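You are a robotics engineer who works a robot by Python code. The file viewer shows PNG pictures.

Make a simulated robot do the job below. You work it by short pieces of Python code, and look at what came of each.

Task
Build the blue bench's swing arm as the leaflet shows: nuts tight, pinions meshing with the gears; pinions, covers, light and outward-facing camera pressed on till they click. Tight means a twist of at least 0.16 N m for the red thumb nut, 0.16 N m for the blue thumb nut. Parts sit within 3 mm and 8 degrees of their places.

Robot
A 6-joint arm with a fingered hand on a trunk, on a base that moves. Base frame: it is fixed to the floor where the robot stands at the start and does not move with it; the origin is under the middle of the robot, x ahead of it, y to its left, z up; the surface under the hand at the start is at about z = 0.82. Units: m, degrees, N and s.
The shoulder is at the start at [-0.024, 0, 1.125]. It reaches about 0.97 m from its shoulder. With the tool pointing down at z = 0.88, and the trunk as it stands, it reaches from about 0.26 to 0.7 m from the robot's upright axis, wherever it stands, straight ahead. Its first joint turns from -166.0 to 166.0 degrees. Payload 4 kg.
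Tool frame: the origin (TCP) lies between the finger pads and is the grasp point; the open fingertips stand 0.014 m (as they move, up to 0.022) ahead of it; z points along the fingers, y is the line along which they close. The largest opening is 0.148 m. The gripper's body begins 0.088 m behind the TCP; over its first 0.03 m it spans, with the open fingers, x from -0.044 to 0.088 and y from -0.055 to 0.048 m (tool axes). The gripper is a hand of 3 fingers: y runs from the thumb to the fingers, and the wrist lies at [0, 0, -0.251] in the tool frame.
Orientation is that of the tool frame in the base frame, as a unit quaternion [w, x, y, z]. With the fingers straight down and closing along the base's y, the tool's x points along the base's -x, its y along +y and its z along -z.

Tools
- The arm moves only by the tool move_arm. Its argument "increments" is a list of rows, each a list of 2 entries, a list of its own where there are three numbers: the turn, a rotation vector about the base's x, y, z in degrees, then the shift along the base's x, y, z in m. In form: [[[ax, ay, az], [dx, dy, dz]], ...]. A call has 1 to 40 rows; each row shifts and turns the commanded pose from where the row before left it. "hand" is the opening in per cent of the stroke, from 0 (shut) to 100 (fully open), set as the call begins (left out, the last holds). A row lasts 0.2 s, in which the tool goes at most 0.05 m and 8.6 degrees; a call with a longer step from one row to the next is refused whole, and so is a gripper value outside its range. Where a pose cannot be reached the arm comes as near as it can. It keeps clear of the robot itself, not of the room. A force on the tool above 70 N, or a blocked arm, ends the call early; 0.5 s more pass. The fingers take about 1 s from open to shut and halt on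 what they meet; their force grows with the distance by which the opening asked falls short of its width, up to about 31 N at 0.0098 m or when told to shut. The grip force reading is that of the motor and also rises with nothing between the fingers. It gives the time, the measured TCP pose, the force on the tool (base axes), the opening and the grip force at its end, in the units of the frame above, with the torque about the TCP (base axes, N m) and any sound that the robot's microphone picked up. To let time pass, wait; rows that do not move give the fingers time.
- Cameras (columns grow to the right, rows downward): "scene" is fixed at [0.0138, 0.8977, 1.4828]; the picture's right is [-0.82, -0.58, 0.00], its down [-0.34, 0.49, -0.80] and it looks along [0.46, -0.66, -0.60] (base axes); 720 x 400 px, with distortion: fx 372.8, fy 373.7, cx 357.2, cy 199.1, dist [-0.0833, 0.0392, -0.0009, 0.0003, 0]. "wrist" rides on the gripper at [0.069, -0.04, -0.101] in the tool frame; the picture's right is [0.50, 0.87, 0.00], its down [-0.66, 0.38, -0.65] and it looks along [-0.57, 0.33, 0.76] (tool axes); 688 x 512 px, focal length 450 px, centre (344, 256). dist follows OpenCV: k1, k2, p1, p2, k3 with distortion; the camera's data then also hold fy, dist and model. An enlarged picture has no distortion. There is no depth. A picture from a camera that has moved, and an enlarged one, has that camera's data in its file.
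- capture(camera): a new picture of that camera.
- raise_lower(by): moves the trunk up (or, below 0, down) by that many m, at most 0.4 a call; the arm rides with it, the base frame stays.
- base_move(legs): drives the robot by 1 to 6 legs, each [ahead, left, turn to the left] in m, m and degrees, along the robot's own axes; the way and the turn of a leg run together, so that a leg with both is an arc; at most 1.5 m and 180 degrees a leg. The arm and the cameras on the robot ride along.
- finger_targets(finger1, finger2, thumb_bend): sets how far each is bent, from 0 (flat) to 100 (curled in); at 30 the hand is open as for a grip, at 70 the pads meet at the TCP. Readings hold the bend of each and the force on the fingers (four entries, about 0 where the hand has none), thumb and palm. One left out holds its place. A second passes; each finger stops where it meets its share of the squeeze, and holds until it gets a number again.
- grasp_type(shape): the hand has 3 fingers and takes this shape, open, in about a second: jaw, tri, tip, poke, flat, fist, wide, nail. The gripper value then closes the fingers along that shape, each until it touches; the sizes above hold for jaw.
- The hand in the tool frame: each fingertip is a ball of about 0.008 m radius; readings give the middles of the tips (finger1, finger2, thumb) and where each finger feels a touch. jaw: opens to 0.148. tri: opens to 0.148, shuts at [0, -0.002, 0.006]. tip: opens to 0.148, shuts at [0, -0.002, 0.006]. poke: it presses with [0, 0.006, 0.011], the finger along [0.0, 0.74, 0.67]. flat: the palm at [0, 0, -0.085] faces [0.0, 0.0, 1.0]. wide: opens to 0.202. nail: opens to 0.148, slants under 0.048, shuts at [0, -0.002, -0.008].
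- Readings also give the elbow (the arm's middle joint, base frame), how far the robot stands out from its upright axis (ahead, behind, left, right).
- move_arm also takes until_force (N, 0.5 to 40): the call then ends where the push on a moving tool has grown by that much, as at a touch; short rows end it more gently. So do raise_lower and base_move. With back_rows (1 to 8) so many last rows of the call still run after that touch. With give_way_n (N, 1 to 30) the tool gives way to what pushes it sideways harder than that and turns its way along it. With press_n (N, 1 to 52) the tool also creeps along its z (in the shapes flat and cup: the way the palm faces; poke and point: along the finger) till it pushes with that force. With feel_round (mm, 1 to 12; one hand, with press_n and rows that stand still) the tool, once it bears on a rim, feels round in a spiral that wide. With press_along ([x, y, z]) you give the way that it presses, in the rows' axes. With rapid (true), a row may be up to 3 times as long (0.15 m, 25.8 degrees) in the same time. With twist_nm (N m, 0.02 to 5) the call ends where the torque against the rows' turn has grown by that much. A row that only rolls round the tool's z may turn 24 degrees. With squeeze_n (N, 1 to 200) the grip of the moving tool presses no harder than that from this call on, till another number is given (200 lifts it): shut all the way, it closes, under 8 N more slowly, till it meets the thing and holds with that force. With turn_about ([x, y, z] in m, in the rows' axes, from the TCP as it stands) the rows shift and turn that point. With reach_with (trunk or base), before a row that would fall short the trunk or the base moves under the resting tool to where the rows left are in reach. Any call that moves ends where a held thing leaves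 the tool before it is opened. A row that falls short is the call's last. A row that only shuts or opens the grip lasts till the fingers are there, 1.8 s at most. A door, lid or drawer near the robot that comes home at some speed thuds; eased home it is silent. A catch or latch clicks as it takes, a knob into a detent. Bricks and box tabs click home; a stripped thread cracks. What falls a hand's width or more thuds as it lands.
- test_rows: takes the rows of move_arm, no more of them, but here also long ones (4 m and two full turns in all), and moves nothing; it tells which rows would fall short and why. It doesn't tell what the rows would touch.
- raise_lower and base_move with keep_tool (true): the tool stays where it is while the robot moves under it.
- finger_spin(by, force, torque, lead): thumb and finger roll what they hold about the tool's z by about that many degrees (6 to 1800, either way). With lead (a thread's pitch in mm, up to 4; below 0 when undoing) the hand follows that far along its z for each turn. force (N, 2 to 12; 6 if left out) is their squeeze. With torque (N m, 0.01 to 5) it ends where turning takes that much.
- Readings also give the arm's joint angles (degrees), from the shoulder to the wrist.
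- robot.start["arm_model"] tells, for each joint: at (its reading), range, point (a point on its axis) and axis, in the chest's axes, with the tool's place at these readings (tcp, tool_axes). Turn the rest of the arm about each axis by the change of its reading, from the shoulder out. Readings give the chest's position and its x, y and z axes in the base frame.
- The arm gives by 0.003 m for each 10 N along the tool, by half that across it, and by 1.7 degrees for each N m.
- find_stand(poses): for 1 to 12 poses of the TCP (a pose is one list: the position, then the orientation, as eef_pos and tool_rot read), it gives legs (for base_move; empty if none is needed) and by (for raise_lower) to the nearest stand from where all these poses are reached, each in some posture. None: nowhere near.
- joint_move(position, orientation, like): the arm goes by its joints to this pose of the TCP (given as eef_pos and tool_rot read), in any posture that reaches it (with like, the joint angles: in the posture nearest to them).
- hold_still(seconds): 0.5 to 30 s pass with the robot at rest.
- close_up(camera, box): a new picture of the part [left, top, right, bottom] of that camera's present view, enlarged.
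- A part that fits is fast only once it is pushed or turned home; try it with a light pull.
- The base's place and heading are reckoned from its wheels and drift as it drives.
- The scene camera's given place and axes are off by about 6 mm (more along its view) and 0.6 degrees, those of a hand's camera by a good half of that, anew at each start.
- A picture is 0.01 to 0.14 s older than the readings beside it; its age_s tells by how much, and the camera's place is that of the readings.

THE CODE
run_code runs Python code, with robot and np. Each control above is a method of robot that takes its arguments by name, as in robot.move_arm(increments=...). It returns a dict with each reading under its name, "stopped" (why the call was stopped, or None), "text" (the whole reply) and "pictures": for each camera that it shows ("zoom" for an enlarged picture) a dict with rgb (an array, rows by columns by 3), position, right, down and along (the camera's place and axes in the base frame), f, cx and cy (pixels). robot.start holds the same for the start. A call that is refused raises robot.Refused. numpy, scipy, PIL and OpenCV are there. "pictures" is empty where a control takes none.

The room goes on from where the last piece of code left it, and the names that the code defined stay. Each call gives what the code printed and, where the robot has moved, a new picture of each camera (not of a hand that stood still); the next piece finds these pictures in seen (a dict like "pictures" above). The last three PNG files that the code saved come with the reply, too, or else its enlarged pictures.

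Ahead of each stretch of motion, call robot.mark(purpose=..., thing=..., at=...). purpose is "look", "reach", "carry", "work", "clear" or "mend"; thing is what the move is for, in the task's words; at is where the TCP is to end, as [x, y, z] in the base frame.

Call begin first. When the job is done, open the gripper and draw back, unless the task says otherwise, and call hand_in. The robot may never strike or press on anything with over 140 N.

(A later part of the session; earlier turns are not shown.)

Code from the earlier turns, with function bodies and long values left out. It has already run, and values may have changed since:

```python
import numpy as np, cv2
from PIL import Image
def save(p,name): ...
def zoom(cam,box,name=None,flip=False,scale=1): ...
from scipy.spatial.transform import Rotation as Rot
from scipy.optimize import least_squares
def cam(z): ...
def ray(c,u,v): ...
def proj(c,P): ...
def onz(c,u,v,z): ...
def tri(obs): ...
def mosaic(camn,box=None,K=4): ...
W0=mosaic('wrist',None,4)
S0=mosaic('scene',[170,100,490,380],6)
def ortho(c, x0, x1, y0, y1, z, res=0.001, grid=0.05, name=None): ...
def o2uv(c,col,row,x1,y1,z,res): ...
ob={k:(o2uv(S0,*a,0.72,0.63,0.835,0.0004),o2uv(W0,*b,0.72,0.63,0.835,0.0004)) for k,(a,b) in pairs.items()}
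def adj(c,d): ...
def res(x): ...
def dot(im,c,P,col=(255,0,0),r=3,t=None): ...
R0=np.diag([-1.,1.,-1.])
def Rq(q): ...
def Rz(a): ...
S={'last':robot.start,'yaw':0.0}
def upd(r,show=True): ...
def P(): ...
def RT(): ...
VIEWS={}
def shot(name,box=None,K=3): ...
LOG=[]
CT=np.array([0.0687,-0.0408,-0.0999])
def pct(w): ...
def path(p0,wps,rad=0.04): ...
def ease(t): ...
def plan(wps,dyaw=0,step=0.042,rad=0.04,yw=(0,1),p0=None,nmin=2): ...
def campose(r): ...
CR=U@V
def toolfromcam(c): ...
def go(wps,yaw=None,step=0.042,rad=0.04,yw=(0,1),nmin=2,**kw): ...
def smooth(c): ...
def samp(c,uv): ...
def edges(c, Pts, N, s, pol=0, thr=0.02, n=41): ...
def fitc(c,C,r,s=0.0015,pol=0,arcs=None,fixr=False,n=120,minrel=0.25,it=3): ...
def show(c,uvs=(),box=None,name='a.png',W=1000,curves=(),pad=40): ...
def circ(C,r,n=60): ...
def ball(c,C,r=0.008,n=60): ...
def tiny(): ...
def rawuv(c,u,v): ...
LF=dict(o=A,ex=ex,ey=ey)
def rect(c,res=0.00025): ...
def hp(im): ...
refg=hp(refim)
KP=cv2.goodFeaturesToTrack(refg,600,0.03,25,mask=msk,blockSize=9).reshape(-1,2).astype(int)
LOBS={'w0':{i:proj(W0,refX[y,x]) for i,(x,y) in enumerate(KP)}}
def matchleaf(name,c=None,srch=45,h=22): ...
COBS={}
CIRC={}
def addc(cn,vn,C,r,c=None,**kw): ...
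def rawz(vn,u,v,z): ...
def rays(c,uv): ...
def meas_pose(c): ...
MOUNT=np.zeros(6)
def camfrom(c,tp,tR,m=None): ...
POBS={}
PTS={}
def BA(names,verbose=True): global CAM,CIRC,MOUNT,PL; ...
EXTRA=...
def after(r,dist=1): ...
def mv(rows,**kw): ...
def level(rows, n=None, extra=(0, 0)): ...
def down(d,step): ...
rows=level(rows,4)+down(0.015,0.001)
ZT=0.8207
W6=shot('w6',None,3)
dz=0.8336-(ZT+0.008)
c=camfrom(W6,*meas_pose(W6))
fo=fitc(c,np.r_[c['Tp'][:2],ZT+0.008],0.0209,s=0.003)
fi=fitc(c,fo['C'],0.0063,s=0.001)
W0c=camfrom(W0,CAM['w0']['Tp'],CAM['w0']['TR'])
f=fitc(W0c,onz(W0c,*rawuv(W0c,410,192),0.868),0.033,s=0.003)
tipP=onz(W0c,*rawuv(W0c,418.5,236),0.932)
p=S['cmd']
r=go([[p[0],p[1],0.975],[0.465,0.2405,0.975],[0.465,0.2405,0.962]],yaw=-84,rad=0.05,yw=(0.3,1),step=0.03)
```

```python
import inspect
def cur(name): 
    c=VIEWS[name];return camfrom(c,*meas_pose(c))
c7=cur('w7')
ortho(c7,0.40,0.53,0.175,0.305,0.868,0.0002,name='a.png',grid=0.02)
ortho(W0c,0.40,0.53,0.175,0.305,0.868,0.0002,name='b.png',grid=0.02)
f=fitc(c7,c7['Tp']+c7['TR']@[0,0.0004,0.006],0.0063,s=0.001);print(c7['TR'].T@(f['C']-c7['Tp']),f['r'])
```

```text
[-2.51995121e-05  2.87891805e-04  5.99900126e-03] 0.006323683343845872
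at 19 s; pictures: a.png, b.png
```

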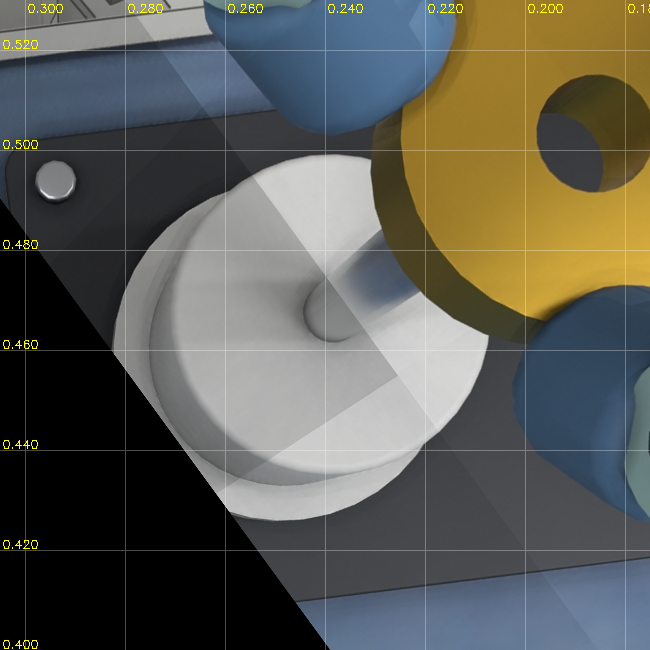

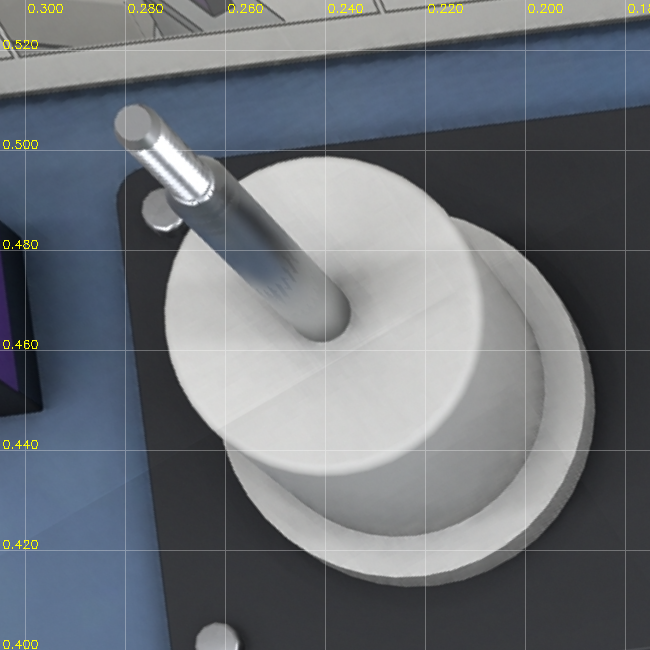

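```python
def BA(names,verbose=True,fixmount=False):
    global MOUNT,CAM,CIRC,PL
    mp={k:meas_pose(VIEWS[k]) for k in names}
    cn=sorted({a for a,b in COBS if b in names});pn=sorted({a for a,b in POBS if b in names})
    n0=np.cross(LF['ex'],LF['ey']);ids0=sorted(LOBS['w0']);uv0=np.array([LOBS['w0'][i] for i in ids0])
    C0={k:CIRC[k].copy() for k in cn};P0={k:PTS[k].copy() for k in pn}
    def unpack(x):
        x=x*1e-3;m=x[:6];pl=x[6:9];V={k:x[9+6*i:15+6*i] for i,k in enumerate(names)};o=9+6*len(names)
        Cc={k:C0[k]+x[o+4*i:o+4*i+4] for i,k in enumerate(cn)};o+=4*len(cn)
        Pp={k:P0[k]+x[o+3*i:o+3*i+3] for i,k in enumerate(pn)}
        cams={k:camfrom(VIEWS[k],mp[k][0]+V[k][:3],Rot.from_rotvec(V[k][3:]).as_matrix()@mp[k][1],m) for k in names}
        return m,pl,V,Cc,Pp,cams
    def f(x,parts=False):
        m,pl,V,Cc,Pp,cams=unpack(x);r={}
        r['mount']=np.r_[m[:3]/0.004,m[3:]/np.radians(0.35)]
        for k in names:
            r['pose '+k]=np.r_[V[k][:3]/([0.004,0.004,0.0007] if k=='w0' else 0.0005),V[k][3:]/np.radians([0.08,0.08,0.4] if k=='w0' else 0.06)]
        n=n0+pl[0]*LF['ex']+pl[1]*LF['ey'];o=LF['o']+pl[2]*n0
        d=rays(cams['w0'],uv0);X=cams['w0']['p']+d*((o-cams['w0']['p'])@n/(d@n))[:,None];f.X=X;f.n=n/np.linalg.norm(n);f.o=o
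        for k in names:
            if k=='w0' or k not in LOBS: continue
            ii=sorted(LOBS[k]);c=cams[k];e=proj(c,X[ii])-np.array([LOBS[k][i] for i in ii])
            r['leaf '+k]=(e*(np.linalg.norm(X[ii]-c['p'],axis=1)/c['f'])[:,None]).ravel()/0.0001
        for (a,k),uv in COBS.items():
            if k not in names: continue
            c=cams[k];uv=uv[::3];d=rays(c,uv);Q=c['p']+d*((Cc[a][2]-c['p'][2])/d[:,2])[:,None]
            sg=0.00008+0.0003*np.linalg.norm(Cc[a][:3]-c['p'])
            r[a+' '+k]=(np.linalg.norm(Q[:,:2]-Cc[a][:2],axis=1)-Cc[a][3])/sg
        for (a,k),uv in POBS.items():
            if k not in names: continue
            c=cams[k];r[a+' '+k]=(proj(c,Pp[a])-uv)/1.5
        r['reg']=np.array([(Cc[a][2]-C0[a][2])/0.02 for a in cn]+[(Pp[a][2]-P0[a][2])/0.02 for a in pn])
        r['extra']=np.hstack([g(Cc,Pp,cams) for g in EXTRA]+[0.0])
        if parts: return r
        return np.concatenate(list(r.values()))
    x0=np.zeros(9+6*len(names)+4*len(cn)+3*len(pn));x0[:6]=MOUNT*1e3
    o=least_squares(f,x0,method='trf',diff_step=None,max_nfev=15,x_scale='jac')
    o=least_squares(f,o.x,loss='soft_l1',f_scale=2.0,max_nfev=10,x_scale='jac')
    m,pl,V,Cc,Pp,cams=unpack(o.x);parts=f(o.x,True);MOUNT=m.copy();CAM=cams;CIRC.update(Cc);PTS.update(Pp);PL=dict(X=f.X,n=f.n,o=f.o)
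    sd=np.sqrt(np.diag(np.linalg.pinv(o.jac.T@o.jac)))
    print('mount mm',(m[:3]*1e3).round(2),'+-',sd[:3].round(2),'deg',np.degrees(m[3:]).round(2),'+-',np.degrees(sd[3:6]*1e-3).round(2))
    if verbose:
        for k in names: print(k,(V[k][:3]*1e3).round(2),np.degrees(V[k][3:]).round(2))
        print({k:round(float(np.sqrt(np.mean(v**2))),2) for k,v in parts.items() if len(v) and np.sqrt(np.mean(v**2))>0.9})
        for k in cn: print(k,Cc[k][:3].round(5),'r %.2f'%(Cc[k][3]*1e3))
        for k in pn: print(k,Pp[k].round(5))
for k in ['w6','w7']: print(k,matchleaf(k))
addc('p1base','w7',[0.4674,0.2385,0.868],0.006,c=c7,s=0.0006,arcs=[(60,220)],fixr=True)
addc('p1base','w0',[0.4673,0.2405,0.868],0.006,c=W0c,s=0.0006,arcs=[(140,300)],fixr=True)
addc('p1cyl','w7',[0.4674,0.2385,0.868],0.032,c=c7,s=0.001,arcs=[(-10,30),(220,270)])
addc('p1cyl','w0',[0.4673,0.2405,0.868],0.032,c=W0c,s=0.001,arcs=[(-50,25),(55,130)])
addc('wA2o','w6',[0.49187,0.3875,0.8287],0.0209,c=cur('w6'),s=0.0005);addc('wA2i','w6',[0.49187,0.3875,0.8287],0.0063,c=cur('w6'),s=0.0005)
EXTRA+=[lambda C,Pp,c:(C['wA1o'][2]-ZT-0.008)/0.0001,lambda C,Pp,c:(C['wA2o'][2:]-C['wA1o'][2:])/[0.0001,0.00003],lambda C,Pp,c:(C['wA2i'][2]-C['wA2o'][2])/0.00005,
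 lambda C,Pp,c:(C['p1base'][:3]-C['p1cyl'][:3])/[0.0001,0.0001,0.0003],lambda C,Pp,c:(C['p1base'][3]-0.006)/0.0001,
 lambda C,Pp,c:(c['w6']['TR'].T@(C['wA2i'][:3]-c['w6']['Tp'])-[0,0,0.0062])/[0.0004,0.0004,0.0004]]
BA(['w0','w2','w3','w4','w5','w6','w7'])
c7=CAM['w7'];f=fitc(c7,c7['Tp']+c7['TR']@[0,0.0004,0.006],0.0063,s=0.001);print('held',f['C'],f['r'],c7['TR'].T@(f['C']-c7['Tp']),c7['Tp'])
tiny()
```

```text
w6 (17, 17)
w7 (82, 78)
p1base w7 [0.4676 0.2385 0.868 ] 6.0 rms 0.041 53 / 54
p1base w0 [0.4676 0.2409 0.868 ] 6.0 rms 0.022 54 / 54
p1cyl w7 [0.4672 0.2389 0.868 ] 31.94 rms 0.025 28 / 31
p1cyl w0 [0.467  0.2403 0.868 ] 31.86 rms 0.054 50 / 50
wA2o w6 [0.4919 0.3875 0.8287] 20.89 rms 0.040 81 / 120
wA2i w6 [0.4919 0.3875 0.8287] 6.31 rms 0.018 120 / 120
mount mm [-2.76  3.54  4.62] +- [0.31 0.36 0.35] deg [ 0.23  0.11 -0.02] +- [0.05 0.04 0.18]
w0 [4.09 0.78 0.14] [-0.01  0.04  0.11]
w2 [-0.32 -0.15  0.14] [-0.01  0.02  0.03]
w3 [-0.41  0.3   0.05] [0.06 0.01 0.05]
w4 [ 0.4  -0.15  0.43] [-0.   -0.01  0.02]
w5 [ 0.35 -0.48 -0.27] [ 0.03 -0.02 -0.1 ]
w6 [-0.28 -0.03  0.03] [-0.13 -0.02  0.04]
w7 [ 0.19  0.53 -0.3 ] [ 0.03  0.06 -0.07]
{'pose w6': 0.98}
bearAo [0.36461 0.33368 0.83367] r 15.02
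bluei [0.38591 0.4124  0.83382] r 4.32
p1base [0.46679 0.2397  0.86951] r 5.98
p1cyl [0.46677 0.23969 0.8687 ] r 31.66
spAi [0.51395 0.43843 0.83156] r 6.24
wA0i [0.44446 0.38945 0.82867] r 6.28
wA0o [0.44442 0.38943 0.82866] r 20.95
wA1i [0.49095 0.38761 0.82873] r 6.32
wA1o [0.49095 0.3876  0.82869] r 20.95
wA2i [0.49118 0.38744 0.82864] r 6.32
wA2o [0.49118 0.38744 0.82864] r 20.94
held [0.46438361 0.23949255 0.954514  ] 0.0063214102024448104 [ 0.00020408 -0.0001108   0.00599538] [0.46446439 0.2393051  0.9605104 ]
at 19 s; pictures: t.png
```

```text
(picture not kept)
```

```python
MAPC0=CAM['w0'];MAPPL=dict(PL)
def leafX(a,b):
    X=LF['o']+a[...,None]*LF['ex']+b[...,None]*LF['ey'];sh=X.shape
    d=rays(MAPC0,proj(W0,X.reshape(-1,3)))
    return (MAPC0['p']+d*((MAPPL['o']-MAPC0['p'])@MAPPL['n']/(d@MAPPL['n']))[:,None]).reshape(sh)
_a=np.arange(-0.005,0.41,0.00025);_b=np.arange(0.30,-0.005,-0.00025);_B,_A=np.meshgrid(_b,_a,indexing='ij');GX=leafX(_A,_B)
def matchleaf2(c,srch=16,h=22):
    uv=proj(c,GX).astype(np.float32)-0.5;uv[(GX-c['p'])@c['R'][2]<0.02]=-10
    im=cv2.remap(cv2.GaussianBlur(np.ascontiguousarray(c['rgb']),(0,0),0.8),uv[...,0],uv[...,1],cv2.INTER_LINEAR)
    g=hp(im);valid=cv2.erode((im.sum(2)>0).astype(np.uint8),np.ones((35,35)))
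    a=[];b=[];ids=[]
    for i,(x,y) in enumerate(KP):
        if x-h<0 or y-h<0 or x+h>=g.shape[1] or y+h>=g.shape[0] or not valid[y,x]: continue
        x0,y0=max(0,x-h-srch),max(0,y-h-srch);win=g[y0:y+h+srch+1,x0:x+h+srch+1]
        m=cv2.matchTemplate(win,refg[y-h:y+h+1,x-h:x+h+1],cv2.TM_CCOEFF_NORMED)
        j,k=np.unravel_index(np.argmax(m),m.shape)
        if m[j,k]<0.88 or j in(0,m.shape[0]-1) or k in (0,m.shape[1]-1):continue
        dy=0.5*(m[j-1,k]-m[j+1,k])/(m[j-1,k]-2*m[j,k]+m[j+1,k]);dx=0.5*(m[j,k-1]-m[j,k+1])/(m[j,k-1]-2*m[j,k]+m[j,k+1])
        a.append((x,y));b.append((x0+k+h+dx,y0+j+h+dy));ids.append(i)
    if len(a)<8: return {}
    a=np.array(a,float);b=np.array(b);H,inl=cv2.findHomography(a,b,cv2.RANSAC,0.8)
    if H is None: return {}
    inl=inl.ravel()>0
    uv=proj(c,leafX(-0.005+b[:,0]*0.00025,0.30-b[:,1]*0.00025))
    return {i:q for i,q,o in zip(ids,uv,inl) if o}
def locate(name,circs=(),useleaf=True,quiet=False):
    # circs: list of (centre, r, uv edge points)
    c=VIEWS[name];tp,tR=meas_pose(c);L=matchleaf2(camfrom(c,tp,tR)) if useleaf else {}
    if L: LOBS[name]=L
    ii=sorted(L);X=MAPPL['X'][ii];U=np.array([L[i] for i in ii])
    def mk(x): return camfrom(c,tp+x[:3]*1e-3,Rot.from_rotvec(x[3:]*1e-3).as_matrix()@tR)
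    def f(x):
        k=mk(x);r=[x[:3]/0.5,x[3:]/(np.radians(0.06)*1e3)]
        if len(ii): r.append(((proj(k,X)-U)*(np.linalg.norm(X-k['p'],axis=1)/k['f'])[:,None]).ravel()/0.00015)
        for C,rr,uv in circs:
            d=rays(k,uv[::2]);Q=k['p']+d*((C[2]-k['p'][2])/d[:,2])[:,None];r.append((np.linalg.norm(Q[:,:2]-C[:2],axis=1)-rr)/0.00012)
        return np.concatenate(r)
    o=least_squares(f,np.zeros(6),loss='soft_l1',f_scale=2);k=mk(o.x);CAM[name]=k
    if not quiet: print('locate',name,'leaf',len(ii),'shift',o.x[:3].round(2),np.degrees(o.x[3:]*1e-3).round(2),'rms %.2f'%np.sqrt(np.mean(f(o.x)[6:]**2) if len(o.fun)>6 else 0),'TCP',k['Tp'].round(5),'tilt',np.degrees(k['TR'][:2,2]).round(2),'yaw %.2f'%yawof(k['TR']))
    return k
def yawof(R):
    M=R@R0.T;y=np.degrees(np.arctan2(M[1,0],M[0,0]));return y+360*np.round((S['cyaw']-y)/360)
NV=[7]
def look(box=None,K=3,sync=True):
    NV[0]+=1;n='w%d'%NV[0];shot(n,box,K);k=locate(n);k['name']=n
    if sync: S['cmd']=k['Tp'].copy();S['Rm']=k['TR'];S['cyaw']=yawof(k['TR'])
    tiny();return k
def intool(k,X): return k['TR'].T@(np.array(X)-k['Tp'])
def fromtool(k,x): return k['Tp']+k['TR']@np.array(x,float)
POST1=CIRC['p1base'][:3].copy()
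S['cmd']=c7['Tp'].copy();S['Rm']=c7['TR']
rows,_,_=plan([[POST1[0],POST1[1],0.953],[POST1[0],POST1[1],0.949]],step=0.004,rad=0.003)
r=mv(level(rows)+down(0.008,0.002),until_force=3)
k=look()
f=fitc(k,fromtool(k,[0,0,0.006]),0.0063,s=0.001);print('held',f['C'],f['r'],(f['C']-POST1)*1e3)
show(k,[f['uv']],pad=250,W=700)
```

```text
t 20.7 p [0.4665, 0.239, 0.9414] yaw -83.76 tilt [-0.24 -0.09] F [0.2, 0.6, -1.6] M [-0.03, 0.02, -0.01] op 0.0354 g 12.1 ff [9.4, 10.0, 0.0, 0.1, 11.2, 0.0] q [-6.0, 11.3, 0.0, 129.8, -1.5, 31.6, 1.4]   ['touch: [[0.0179, 0.0101, 0.0063], [-0.0192, 0.0089, 0.0062], [-0.0001, -0.0191, 0.0058]]', "joints allow a turn about the tool's z of: [170.0, -170.0]"]
  aim [0.4668 0.2397 0.941 ] -83.76 | meas [0.4667 0.2391 0.9412] d mm [-0.1 -0.6  0.2] yaw -83.83 tilt [-0.23 -0.06]
locate w8 leaf 70 shift [ 0.2   0.13 -0.14] [ 0.08  0.03 -0.03] rms 0.28 TCP [0.46688 0.23923 0.94107] tilt [-0.26  0.02] yaw -83.86
held [0.46645566 0.23940183 0.93507465] 0.0062945555413262515 [-0.33332682 -0.29847417 65.56767077]
at 21 s; pictures: scene, wrist, t.png, a.png
```

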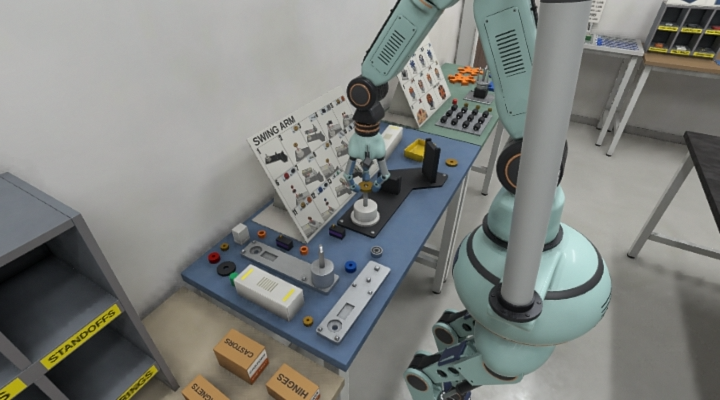

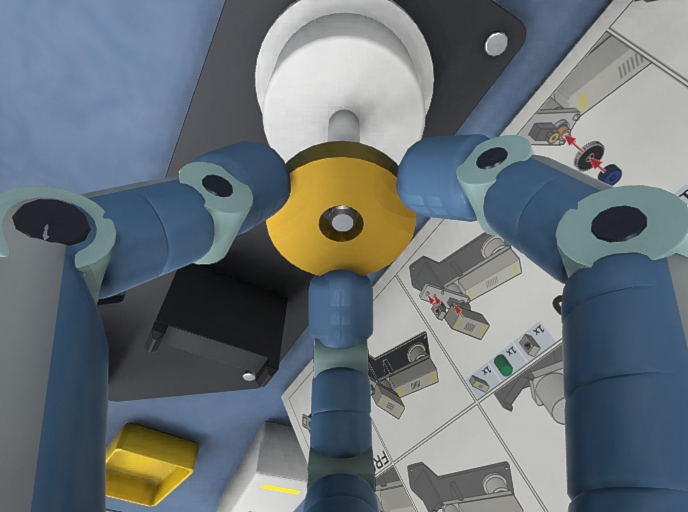

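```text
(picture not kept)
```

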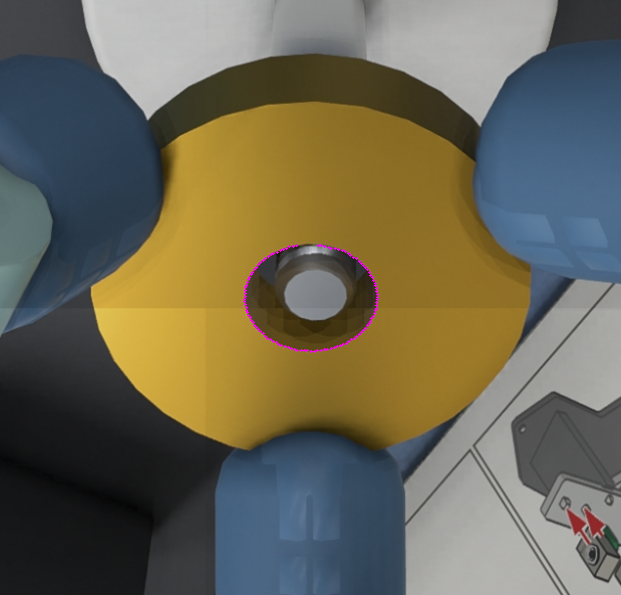

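```python
f=fitc(k,[POST1[0],POST1[1],0.9345],0.003,s=0.0007);print('tip',f['C'],f['r'],f['n'])
rows,_,_=plan([[POST1[0]+0.0002,POST1[1]-0.0001,0.93],[POST1[0]+0.0002,POST1[1]-0.0001,0.887]],step=0.005,rad=0.003)
r=mv(rows+down(0.008,0.001),until_force=4)
```

```text
tip [0.46677714 0.23967605 0.9345    ] 0.0029898761609902774 120
t 25.4 p [0.4661, 0.2396, 0.8865] yaw -83.76 tilt [-0.24 -0.09] F [0.3, -0.7, -0.2] M [0.0, -0.01, 0.0] op 0.0354 g 12.2 ff [10.3, 10.8, 0.0, 0.1, 10.9, 0.0] q [-6.0, 19.4, 0.0, 130.9, -2.1, 22.4, 2.0] STOP stopped in row 21: the force on the tool changed by as much as was asked; the commanded pose now lies on the row's line, as far along as the tool got ['touch: [[0.0183, 0.0096, 0.0073], [-0.018, 0.009, 0.0072], [-0.0005, -0.0192, 0.0079]]', "joints allow a turn about the tool's z of: [170.0, -170.0]", "stopped in row 21: the force on the tool changed by as much as was asked; the commanded pose now lies on the row's line, as far along as the tool got"]
  aim [0.467  0.2396 0.879 ] -83.86 | meas [0.4667 0.2401 0.8858] d mm [-0.3  0.5  6.8] yaw -83.79 tilt [-0.26 -0.07]
at 25 s; pictures: scene, wrist
```

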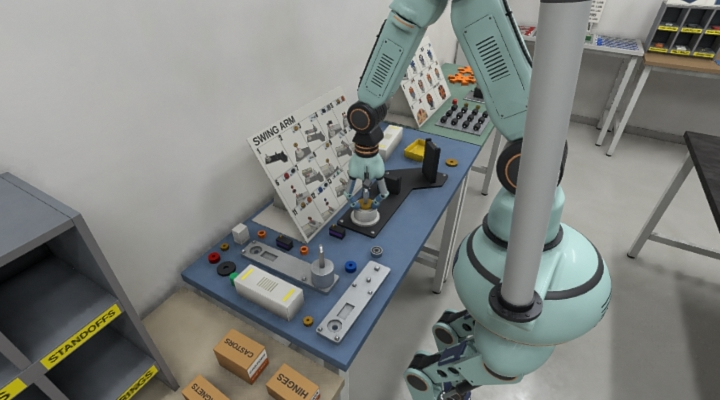

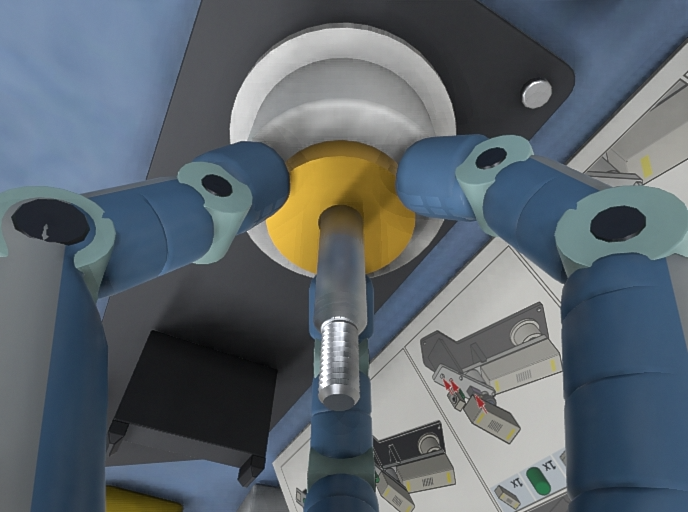

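```python
k=look()
def zfromr(k,f,r): # height at which the fitted circle has true radius r
    s=r/f['r'];return k['p']+(f['C']-k['p'])*s
f=fitc(k,fromtool(k,[0,0,0.006]),0.0209,s=0.001);print('held',f['C'],f['r'],zfromr(k,f,0.02094))
g=fitc(k,[POST1[0],POST1[1],0.8705],0.032,s=0.002,arcs=[(10,60),(-100,-70)]);print(g['C'],g['r'],g['n'])
show(k,[f['uv'],g['uv']],pad=150,W=800)
zoom('scene',[330,165,410,235],'b.png',False,1.2);
```

```text
locate w9 leaf 37 shift [ 0.14 -0.23 -0.62] [ 0.1   0.02 -0.07] rms 0.35 TCP [0.46682 0.23987 0.88519] tilt [-0.28  0.02] yaw -83.86
held [0.46609212 0.24021098 0.87919418] 0.020753039882028305 [0.46647864 0.23965966 0.87827958]
[0.46616905 0.24068585 0.8705    ] 0.031015704238805616 15
at 25 s; pictures: t.png, a.png, b.png
```

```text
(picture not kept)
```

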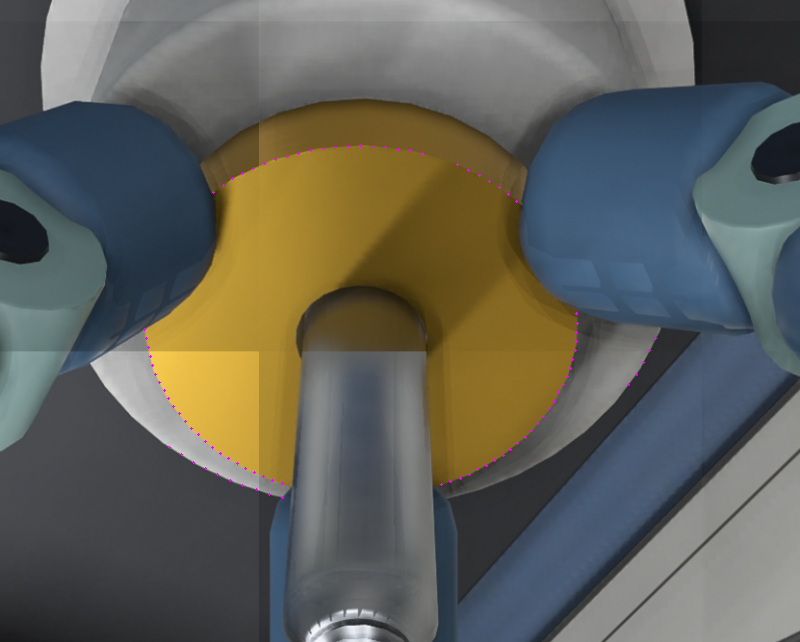

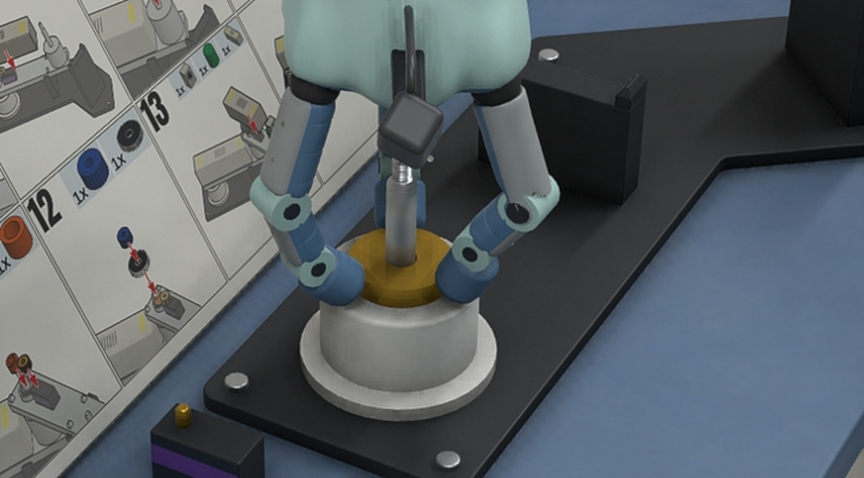

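```python
def fitl(c,A,B,s=0.0015,pol=0,n=60,z=None):
    A=np.array(A,float);B=np.array(B,float)
    for j in range(2):
        d=(B-A)/np.linalg.norm(B-A);N=np.cross([0,0,1.],d);t=np.linspace(0,1,n);Pts=A+np.outer(t,B-A)
        off,stg=edges(c,Pts,np.tile(N,(n,1)),s,pol);ok=stg>max(0.0015,0.25*np.percentile(stg,70))
        if ok.sum()<5: return None
        tt,oo=t[ok],off[ok];rng=np.random.default_rng(0);tol=max(0.0001,np.linalg.norm(A-c['p'])/c['f']*0.8);best=None
        for _ in range(150):
            i,j2=rng.choice(len(tt),2,replace=False)
            if abs(tt[i]-tt[j2])<0.15: continue
            m=(oo[i]-oo[j2])/(tt[i]-tt[j2]);e=np.abs(oo-oo[i]-m*(tt-tt[i]));sc=np.minimum(e/tol,1.5).sum()
            if best is None or sc<best[0]:best=(sc,e<1.5*tol)
        if best is None: return None
        inl=best[1];m,b=np.polyfit(tt[inl],oo[inl],1);Q=(Pts+N*off[:,None])[ok][inl]
        A,B=A+N*b,B+N*(m+b);s=max(s/2,4*tol)
    d=B-A
    return dict(A=A,B=B,ang=np.degrees(np.arctan2(d[1],d[0])),n=int(inl.sum()),uv=proj(c,Q),Q=Q)
ortho(CAM['w2'],0.37,0.65,0.44,0.56,ZT+0.010,0.0003,name=None,grid=0.02)
a=ortho(CAM['w2'],0.37,0.65,0.44,0.56,ZT+0.010,0.0003,grid=0.02);b=ortho(CAM['w0'],0.37,0.65,0.44,0.56,ZT+0.010,0.0003,grid=0.02);c=ortho(CAM['w3'],0.37,0.65,0.44,0.56,ZT+0.010,0.0003,grid=0.02)
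Image.fromarray(np.hstack([a,b,c])).save('a.png')
zs=ZT+0.058
a=ortho(CAM['w0'],0.42,0.54,0.06,0.14,zs,0.0002,grid=0.02);b=ortho(CAM['w8'],0.42,0.54,0.06,0.14,zs,0.0002,grid=0.02);c=ortho(CAM['w9'],0.42,0.54,0.06,0.14,zs,0.0002,grid=0.02)
Image.fromarray(np.clip(np.hstack([a,b,c])*2.2,0,255).astype(np.uint8)).save('b.png')
```

```text
at 25 s; pictures: a.png, b.png
```

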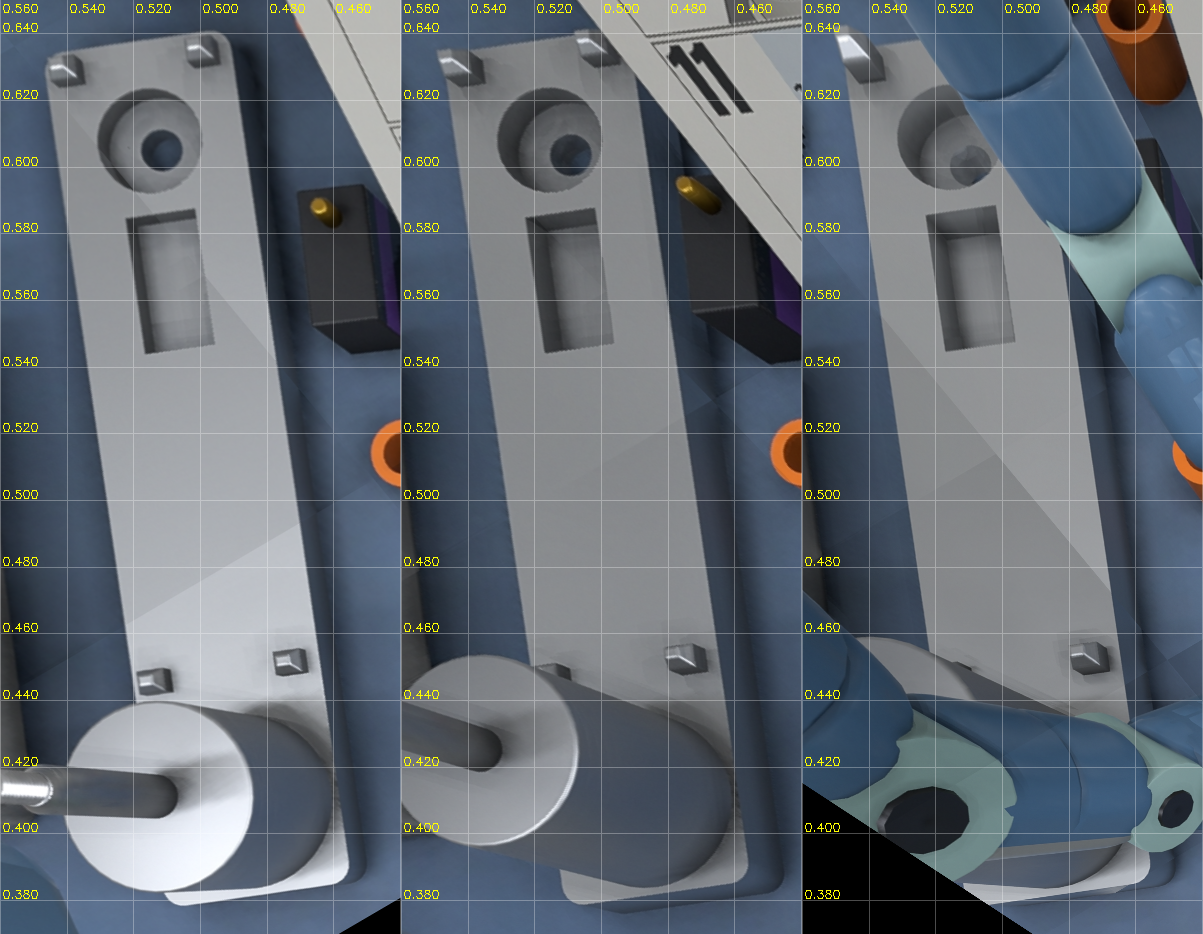

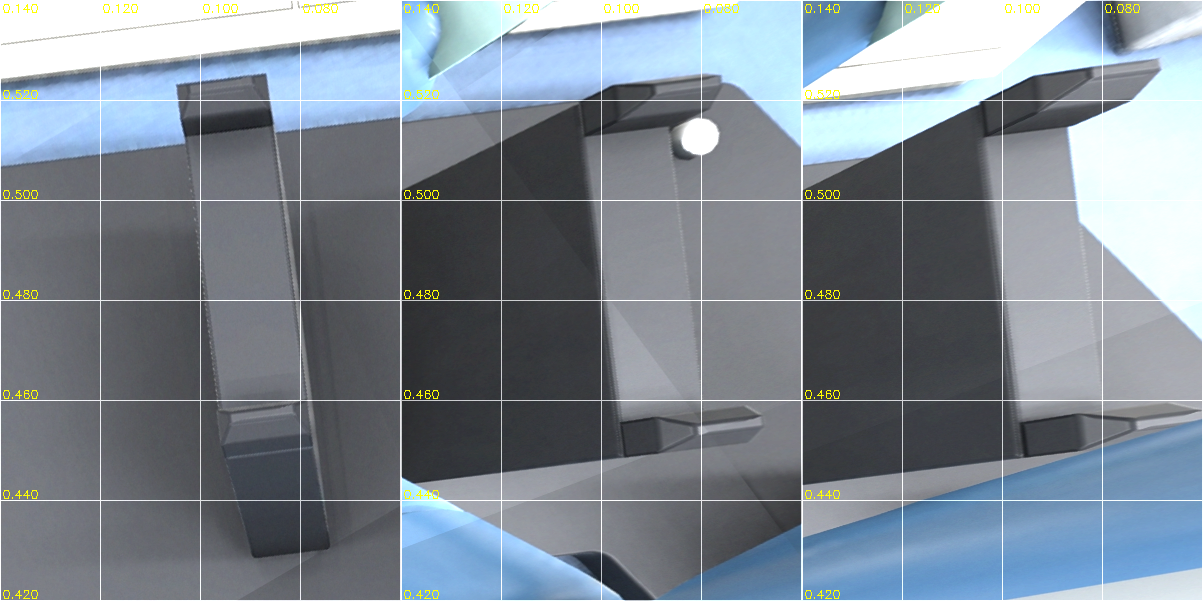

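```python
def trifit(views,C,r,**kw):
    fs=[];obs=[]
    for v in views:
        c=CAM[v] if isinstance(v,str) else v
        f=fitc(c,C,r,**kw)
        if f is None: print('fail');continue
        fs.append((c,f));obs.append((c,*proj(c,f['C'])))
    X,e=tri(obs);rs=[f['r']*(c['p'][2]-X[2])/(c['p'][2]-f['C'][2]) for c,f in fs]
    print('X',X.round(5),'miss',(e*1e3).round(2),'r',(np.array(rs)*1e3).round(2),'n',[f['n'] for c,f in fs])
    return X,np.mean(rs),fs
X,rr,fs=trifit(['w0','w2','w3'],[0.608,0.5155,ZT+0.011],0.0155,s=0.0015)
zt=X[2];print('top',zt-ZT)
Xh,_,_=trifit(['w0','w2'],[0.608,0.5155,ZT+0.005],0.0063,s=0.0015)
Xc,_,_=trifit(['w0','w2'],[0.4105,0.4875,ZT+0.054],0.025,s=0.002)
for v in ['w0','w2','w3','w4']:
    c=CAM[v]
    l=fitl(c,[0.47,0.5235,zt],[0.57,0.538,zt],s=0.0015);m=fitl(c,[0.46,0.467,zt],[0.54,0.478,zt],s=0.0015)
    print(v,[(q['A'].round(4),q['B'].round(4),round(q['ang'],2),q['n']) for q in (l,m) if q])
print(np.degrees(np.arctan2(*(X-Xc)[1::-1])),np.linalg.norm((X-Xc)[:2]))
tiny()
```

```text
X [0.60734 0.51451 0.83174] miss [0.08 0.   0.09] r [15.67 15.66 15.68] n [112, 120, 80]
top 0.011040508658639592
X [0.60751 0.5147  0.82547] miss [0.01 0.01] r [6.26 6.22] n [120, 120]
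X [0.40954 0.48586 0.8753 ] miss [0.02 0.02] r [25.77 25.63] n [107, 101]
w0 [(array([0.4701, 0.5231, 0.8317]), array([0.5701, 0.5374, 0.8317]), np.float64(8.17), 60), (array([0.4603, 0.4649, 0.8317]), array([0.5402, 0.4764, 0.8317]), np.float64(8.2), 60)]
w2 [(array([0.4701, 0.5232, 0.8317]), array([0.5701, 0.5376, 0.8317]), np.float64(8.22), 60), (array([0.4603, 0.4649, 0.8317]), array([0.5402, 0.4764, 0.8317]), np.float64(8.23), 60)]
w3 [(array([0.4701, 0.5231, 0.8317]), array([0.5701, 0.5376, 0.8317]), np.float64(8.26), 60), (array([0.4603, 0.4649, 0.8317]), array([0.5402, 0.4765, 0.8317]), np.float64(8.24), 60)]
w4 [(array([0.4701, 0.5229, 0.8317]), array([0.5701, 0.5374, 0.8317]), np.float64(8.27), 60), (array([0.4603, 0.4649, 0.8317]), array([0.5402, 0.4764, 0.8317]), np.float64(8.19), 60)]
8.241798681265472 0.19986071281206744
at 25 s; pictures: t.png
```

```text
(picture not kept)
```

```python
ct=dict(p=CT+MOUNT[:3],R=CR@Rot.from_rotvec(MOUNT[3:]).as_matrix().T,f=449.8,cx=344,cy=256)
def pin(uv,ang,side,w):
    e=np.array([np.cos(np.radians(ang)),np.sin(np.radians(ang)),0]);n=side*np.array([-e[1],e[0],0])
    d=ray(ct,*uv);X=ct['p']+d*(w-ct['p']@n)/(d@n);return np.array([X@e,X[2]])*1e3
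for w in (0.009,0.010,0.011):
    print(w)
    for rt,Ld,Rd,Lp,Rp in [(34.7,(175,168),(528,145),None,(660,217)),(25.5,(217,186),(493,158),(52,221),(619,224)),(82,None,(686,87),None,None)]:
        print(' ',rt,'DIP',None if Ld is None else pin(Ld,-90,1,w).round(1),pin(Rd,30,-1,w).round(1),'PIP',None if Lp is None else pin(Lp,-90,1,w).round(1),None if Rp is None else pin(Rp,30,-1,w).round(1))
# scene camera against the refined map
sobs=[(ob['washA'][0],CIRC['wA0o'][:3]),(ob['blue'][0],CIRC['bluei'][:3]),(ob['spA'][0],CIRC['spAi'][:3]),(ob['bearA'][0],CIRC['bearAo'][:3]),(ob['l1pocket'][0],X),(ob['l1cyl'][0],Xc),(ob['post1'][0],np.array([POST1[0],POST1[1],0.9345]))]
def fS(x):
    c=adj(S0,x*1e-3);r=[(proj(c,Xw)-uv) for uv,Xw in sobs]
    for kk in ['red','gearA','bolt2','bolt3','bolt1','l2round','l2sq']:
        a,b=ob[kk];n=np.cross(ray(c,*a),ray(CAM['w0'],*b));n/=np.linalg.norm(n);r.append([n@(c['p']-CAM['w0']['p'])/0.0005])
    return np.concatenate(r+[x[:3]/10,x[3:]/15])
o=least_squares(fS,np.zeros(6));dS=o.x*1e-3;S1=adj(S0,dS);print(o.x.round(1),o.fun.round(1))
for kk,(a,b) in ob.items(): print(kk,tri([(S1,*a),(CAM['w0'],*b)])[0].round(4))
a=ortho(CAM['w2'],0.38,0.62,0.53,0.64,ZT+0.05,0.0003,grid=0.02);b=ortho(S1,0.38,0.62,0.53,0.64,ZT+0.05,0.0003,grid=0.02);c=ortho(CAM['w2'],0.38,0.62,0.53,0.64,ZT,0.0003,grid=0.02)
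Image.fromarray(np.hstack([a,b,c])).save('a.png')
```

```text
0.009
  34.7 DIP [ 44.1 -14.6] [49.7 -9.9] PIP None [ 59.1 -41.8]
  25.5 DIP [ 35.2 -14.3] [42.6 -8.8] PIP [ 55.3 -40.4] [ 54.2 -40.2]
  82 DIP None [ 76.7 -14.2] PIP None None
0.01
  34.7 DIP [ 43.9 -16. ] [ 49.5 -11.4] PIP None [ 58.7 -42.7]
  25.5 DIP [ 35.3 -15.7] [ 42.5 -10.4] PIP [ 55.  -41.4] [ 53.9 -41.2]
  82 DIP None [ 76.1 -15.6] PIP None None
0.011
  34.7 DIP [ 43.8 -17.4] [ 49.3 -13. ] PIP None [ 58.4 -43.7]
  25.5 DIP [ 35.3 -17.1] [ 42.4 -11.9] PIP [ 54.7 -42.4] [ 53.6 -42.1]
  82 DIP None [ 75.4 -17.1] PIP None None
[-5.2  7.6  4.4 -8.   4.3 21.3] [ 0.2  0.3 -0.1  0.9 -0.3  0.2  0.   0.6  0.8 -0.4  0.9  0.1 -1.9 -1.8
 -0.8  0.2 -0.7  0.5  0.7 -0.1  0.2 -0.5  0.8  0.4 -0.5  0.3  1.4]
red [0.673  0.5937 0.8335]
gearA [0.6235 0.5965 0.8274]
spA [0.5139 0.4383 0.8316]
washA [0.4443 0.3895 0.8288]
blue [0.3858 0.4122 0.8341]
bearA [0.3646 0.3337 0.834 ]
l1pocket [0.6076 0.5148 0.8315]
l1cyl [0.4097 0.486  0.8751]
svA [0.497  0.3391 0.853 ]
svB [0.5787 0.4536 0.8524]
l2round [0.3246 0.4259 0.8403]
l2sq [0.3285 0.3856 0.8392]
bolt1 [0.5083 0.2932 0.8304]
bolt2 [0.4129 0.2812 0.8302]
bolt3 [0.5393 0.0123 0.8313]
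post1 [0.4661 0.2392 0.9335]
at 25 s; pictures: a.png
```

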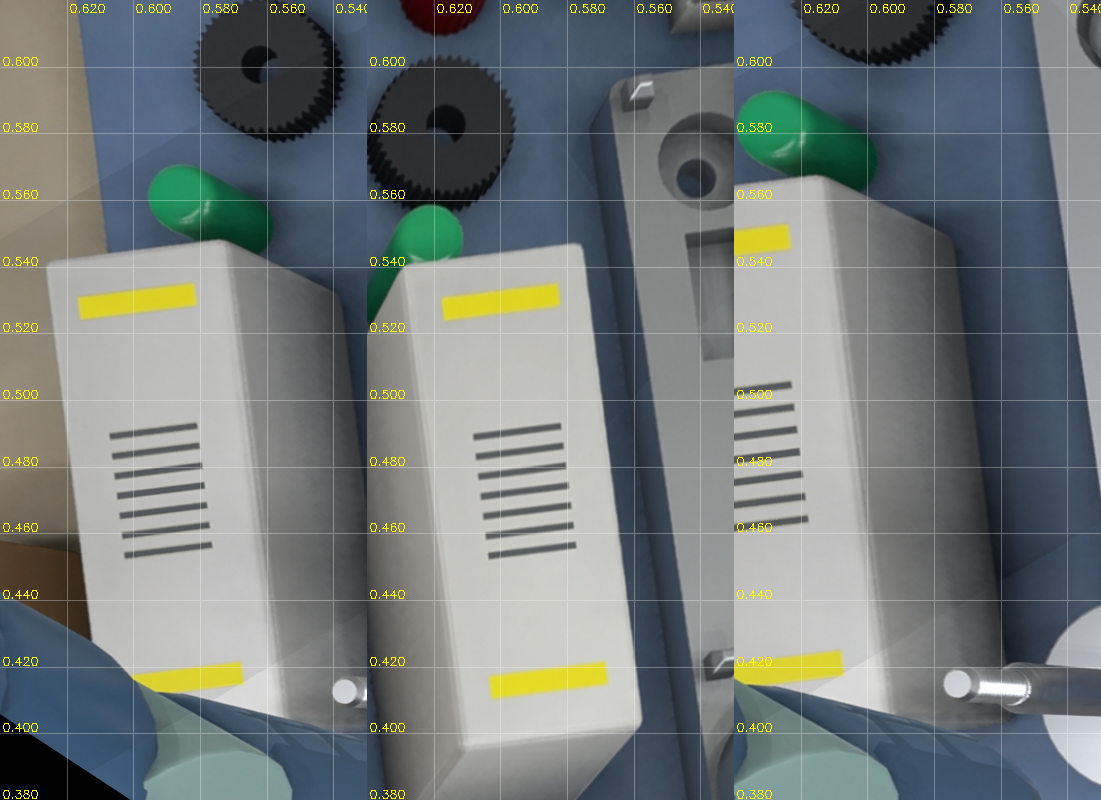

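```python
def U(a): return np.array([np.cos(np.radians(a)),np.sin(np.radians(a)),0.0])
def at(p,z): return np.array([p[0],p[1],z])
Z0=lambda n=1:[[[0,0,0],[0,0,0]] for _ in range(n)]
L1=dict(h=np.array([0.6074,0.5146,0.8317]),a=8.23)
g1=L1['h']-0.1305*U(8.23)-0.0125*U(98.23);print(g1)
robot.mark(purpose='clear',thing='washer on the base post',at=[0.467,0.24,0.96])
rows,_,_=plan([at(S['cmd'],0.96)],step=0.03)
r=mv(Z0(1)+rows,hand=pct(0.091))
robot.mark(purpose='reach',thing='first link (with the second post)',at=list(at(g1,0.836)))
rows,_,_=plan([at(S['cmd'],0.975),at(g1,0.975),at(g1,0.875)],dyaw=-171.77-S['cyaw'],rad=0.05,yw=(0,0.75))
r=mv(level(rows))
k=look()
```

```text
[0.4800333  0.48354803 0.8317    ]
t 27.8 p [0.4675, 0.2397, 0.9611] yaw -83.76 tilt [-0.24 -0.09] F [0.4, -0.4, 0.1] M [0.0, 0.03, 0.0] op 0.0917 g 0.1 ff [0.1, 0.0, 0.0, 0.0, 0.0, 0.0] q [-6.2, 8.8, 0.0, 128.9, -1.4, 35.0, 1.4]   ["joints allow a turn about the tool's z of: [170.0, -170.0]"]
  aim [0.4668 0.2399 0.96  ] -83.86 | meas [0.4675 0.2404 0.9606] d mm [0.6 0.5 0.6] yaw -83.82 tilt [-0.29 -0.06]
t 32.0 p [0.4775, 0.4832, 0.8734] yaw -171.62 tilt [ 0.36 -0.2 ] F [-0.9, 0.2, -0.8] M [-0.05, -0.04, 0.01] op 0.0918 g 0.1 ff [0.0, 0.0, 0.1, 0.0, 0.0, 0.0] q [-37.0, 31.5, 0.0, 110.7, -9.4, 31.9, 126.7]   ["joints allow a turn about the tool's z of: [40.0, -300.0]"]
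  aim [0.48   0.4835 0.875 ] -171.77 | meas [0.4773 0.4832 0.8733] d mm [-2.7 -0.3 -1.7] yaw -171.70 tilt [ 0.31 -0.19]
locate w10 leaf 0 shift [0. 0. 0.] [0. 0. 0.] rms 0.00 TCP [0.4773  0.48325 0.87334] tilt [ 0.31 -0.19] yaw -171.70
at 32 s; pictures: scene, wrist, t.png
```

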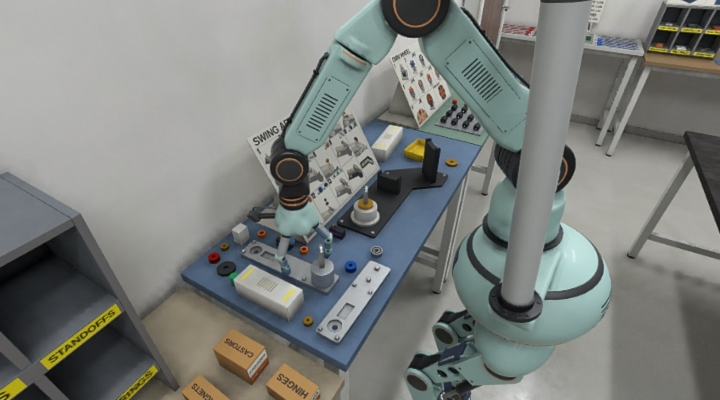

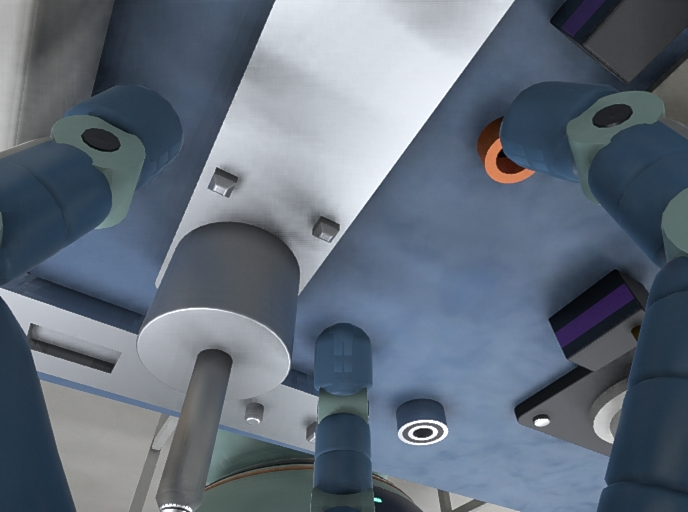

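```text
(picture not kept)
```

```python
zt=0.8317
l=fitl(k,[0.45,0.5203,zt],[0.51,0.529,zt],s=0.002);m=fitl(k,[0.44,0.462,zt],[0.53,0.475,zt],s=0.002)
nL=U(98.23)
print([(round((q['A']-L1['h'])@nL*1e3,2),round((q['B']-L1['h'])@nL*1e3,2),round(q['ang'],2),q['n']) for q in (l,m)])
f=addc('l1cyl','w10',Xc,0.0257,c=k,s=0.002)
g=addc('bearAo','w10',CIRC['bearAo'][:3],0.015,c=k,s=0.002)
h=addc('spAo','w10',CIRC['spAi'][:3],0.010,c=k,s=0.002,arcs=[(130,300)])
for v in ['w0','w2']:
    addc('l1cyl',v,Xc,0.0257,c=CAM[v],s=0.001);addc('spAo',v,CIRC['spAi'][:3],0.010,c=CAM[v],s=0.001)
show(k,[l['uv'],m['uv'],f['uv'],g['uv'],h['uv']],W=1000)
```

```text
[(np.float64(27.57), np.float64(27.51), np.float64(8.17), 54), (np.float64(-28.27), np.float64(-28.37), np.float64(8.17), 60)]
l1cyl w10 [0.411  0.4858 0.8753] 25.37 rms 0.065 82 / 120
bearAo w10 [0.3664 0.3344 0.8337] 14.95 rms 0.037 120 / 120
spAo w10 [0.515  0.4383 0.8316] 9.97 rms 0.014 49 / 57
l1cyl w0 [0.4095 0.4859 0.8753] 25.77 rms 0.142 107 / 120
spAo w0 [0.514  0.4384 0.8316] 10.05 rms 0.049 120 / 120
l1cyl w2 [0.4096 0.4858 0.8753] 25.63 rms 0.156 101 / 120
spAo w2 [0.5139 0.4384 0.8316] 10.08 rms 0.039 120 / 120
at 32 s; pictures: a.png
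```

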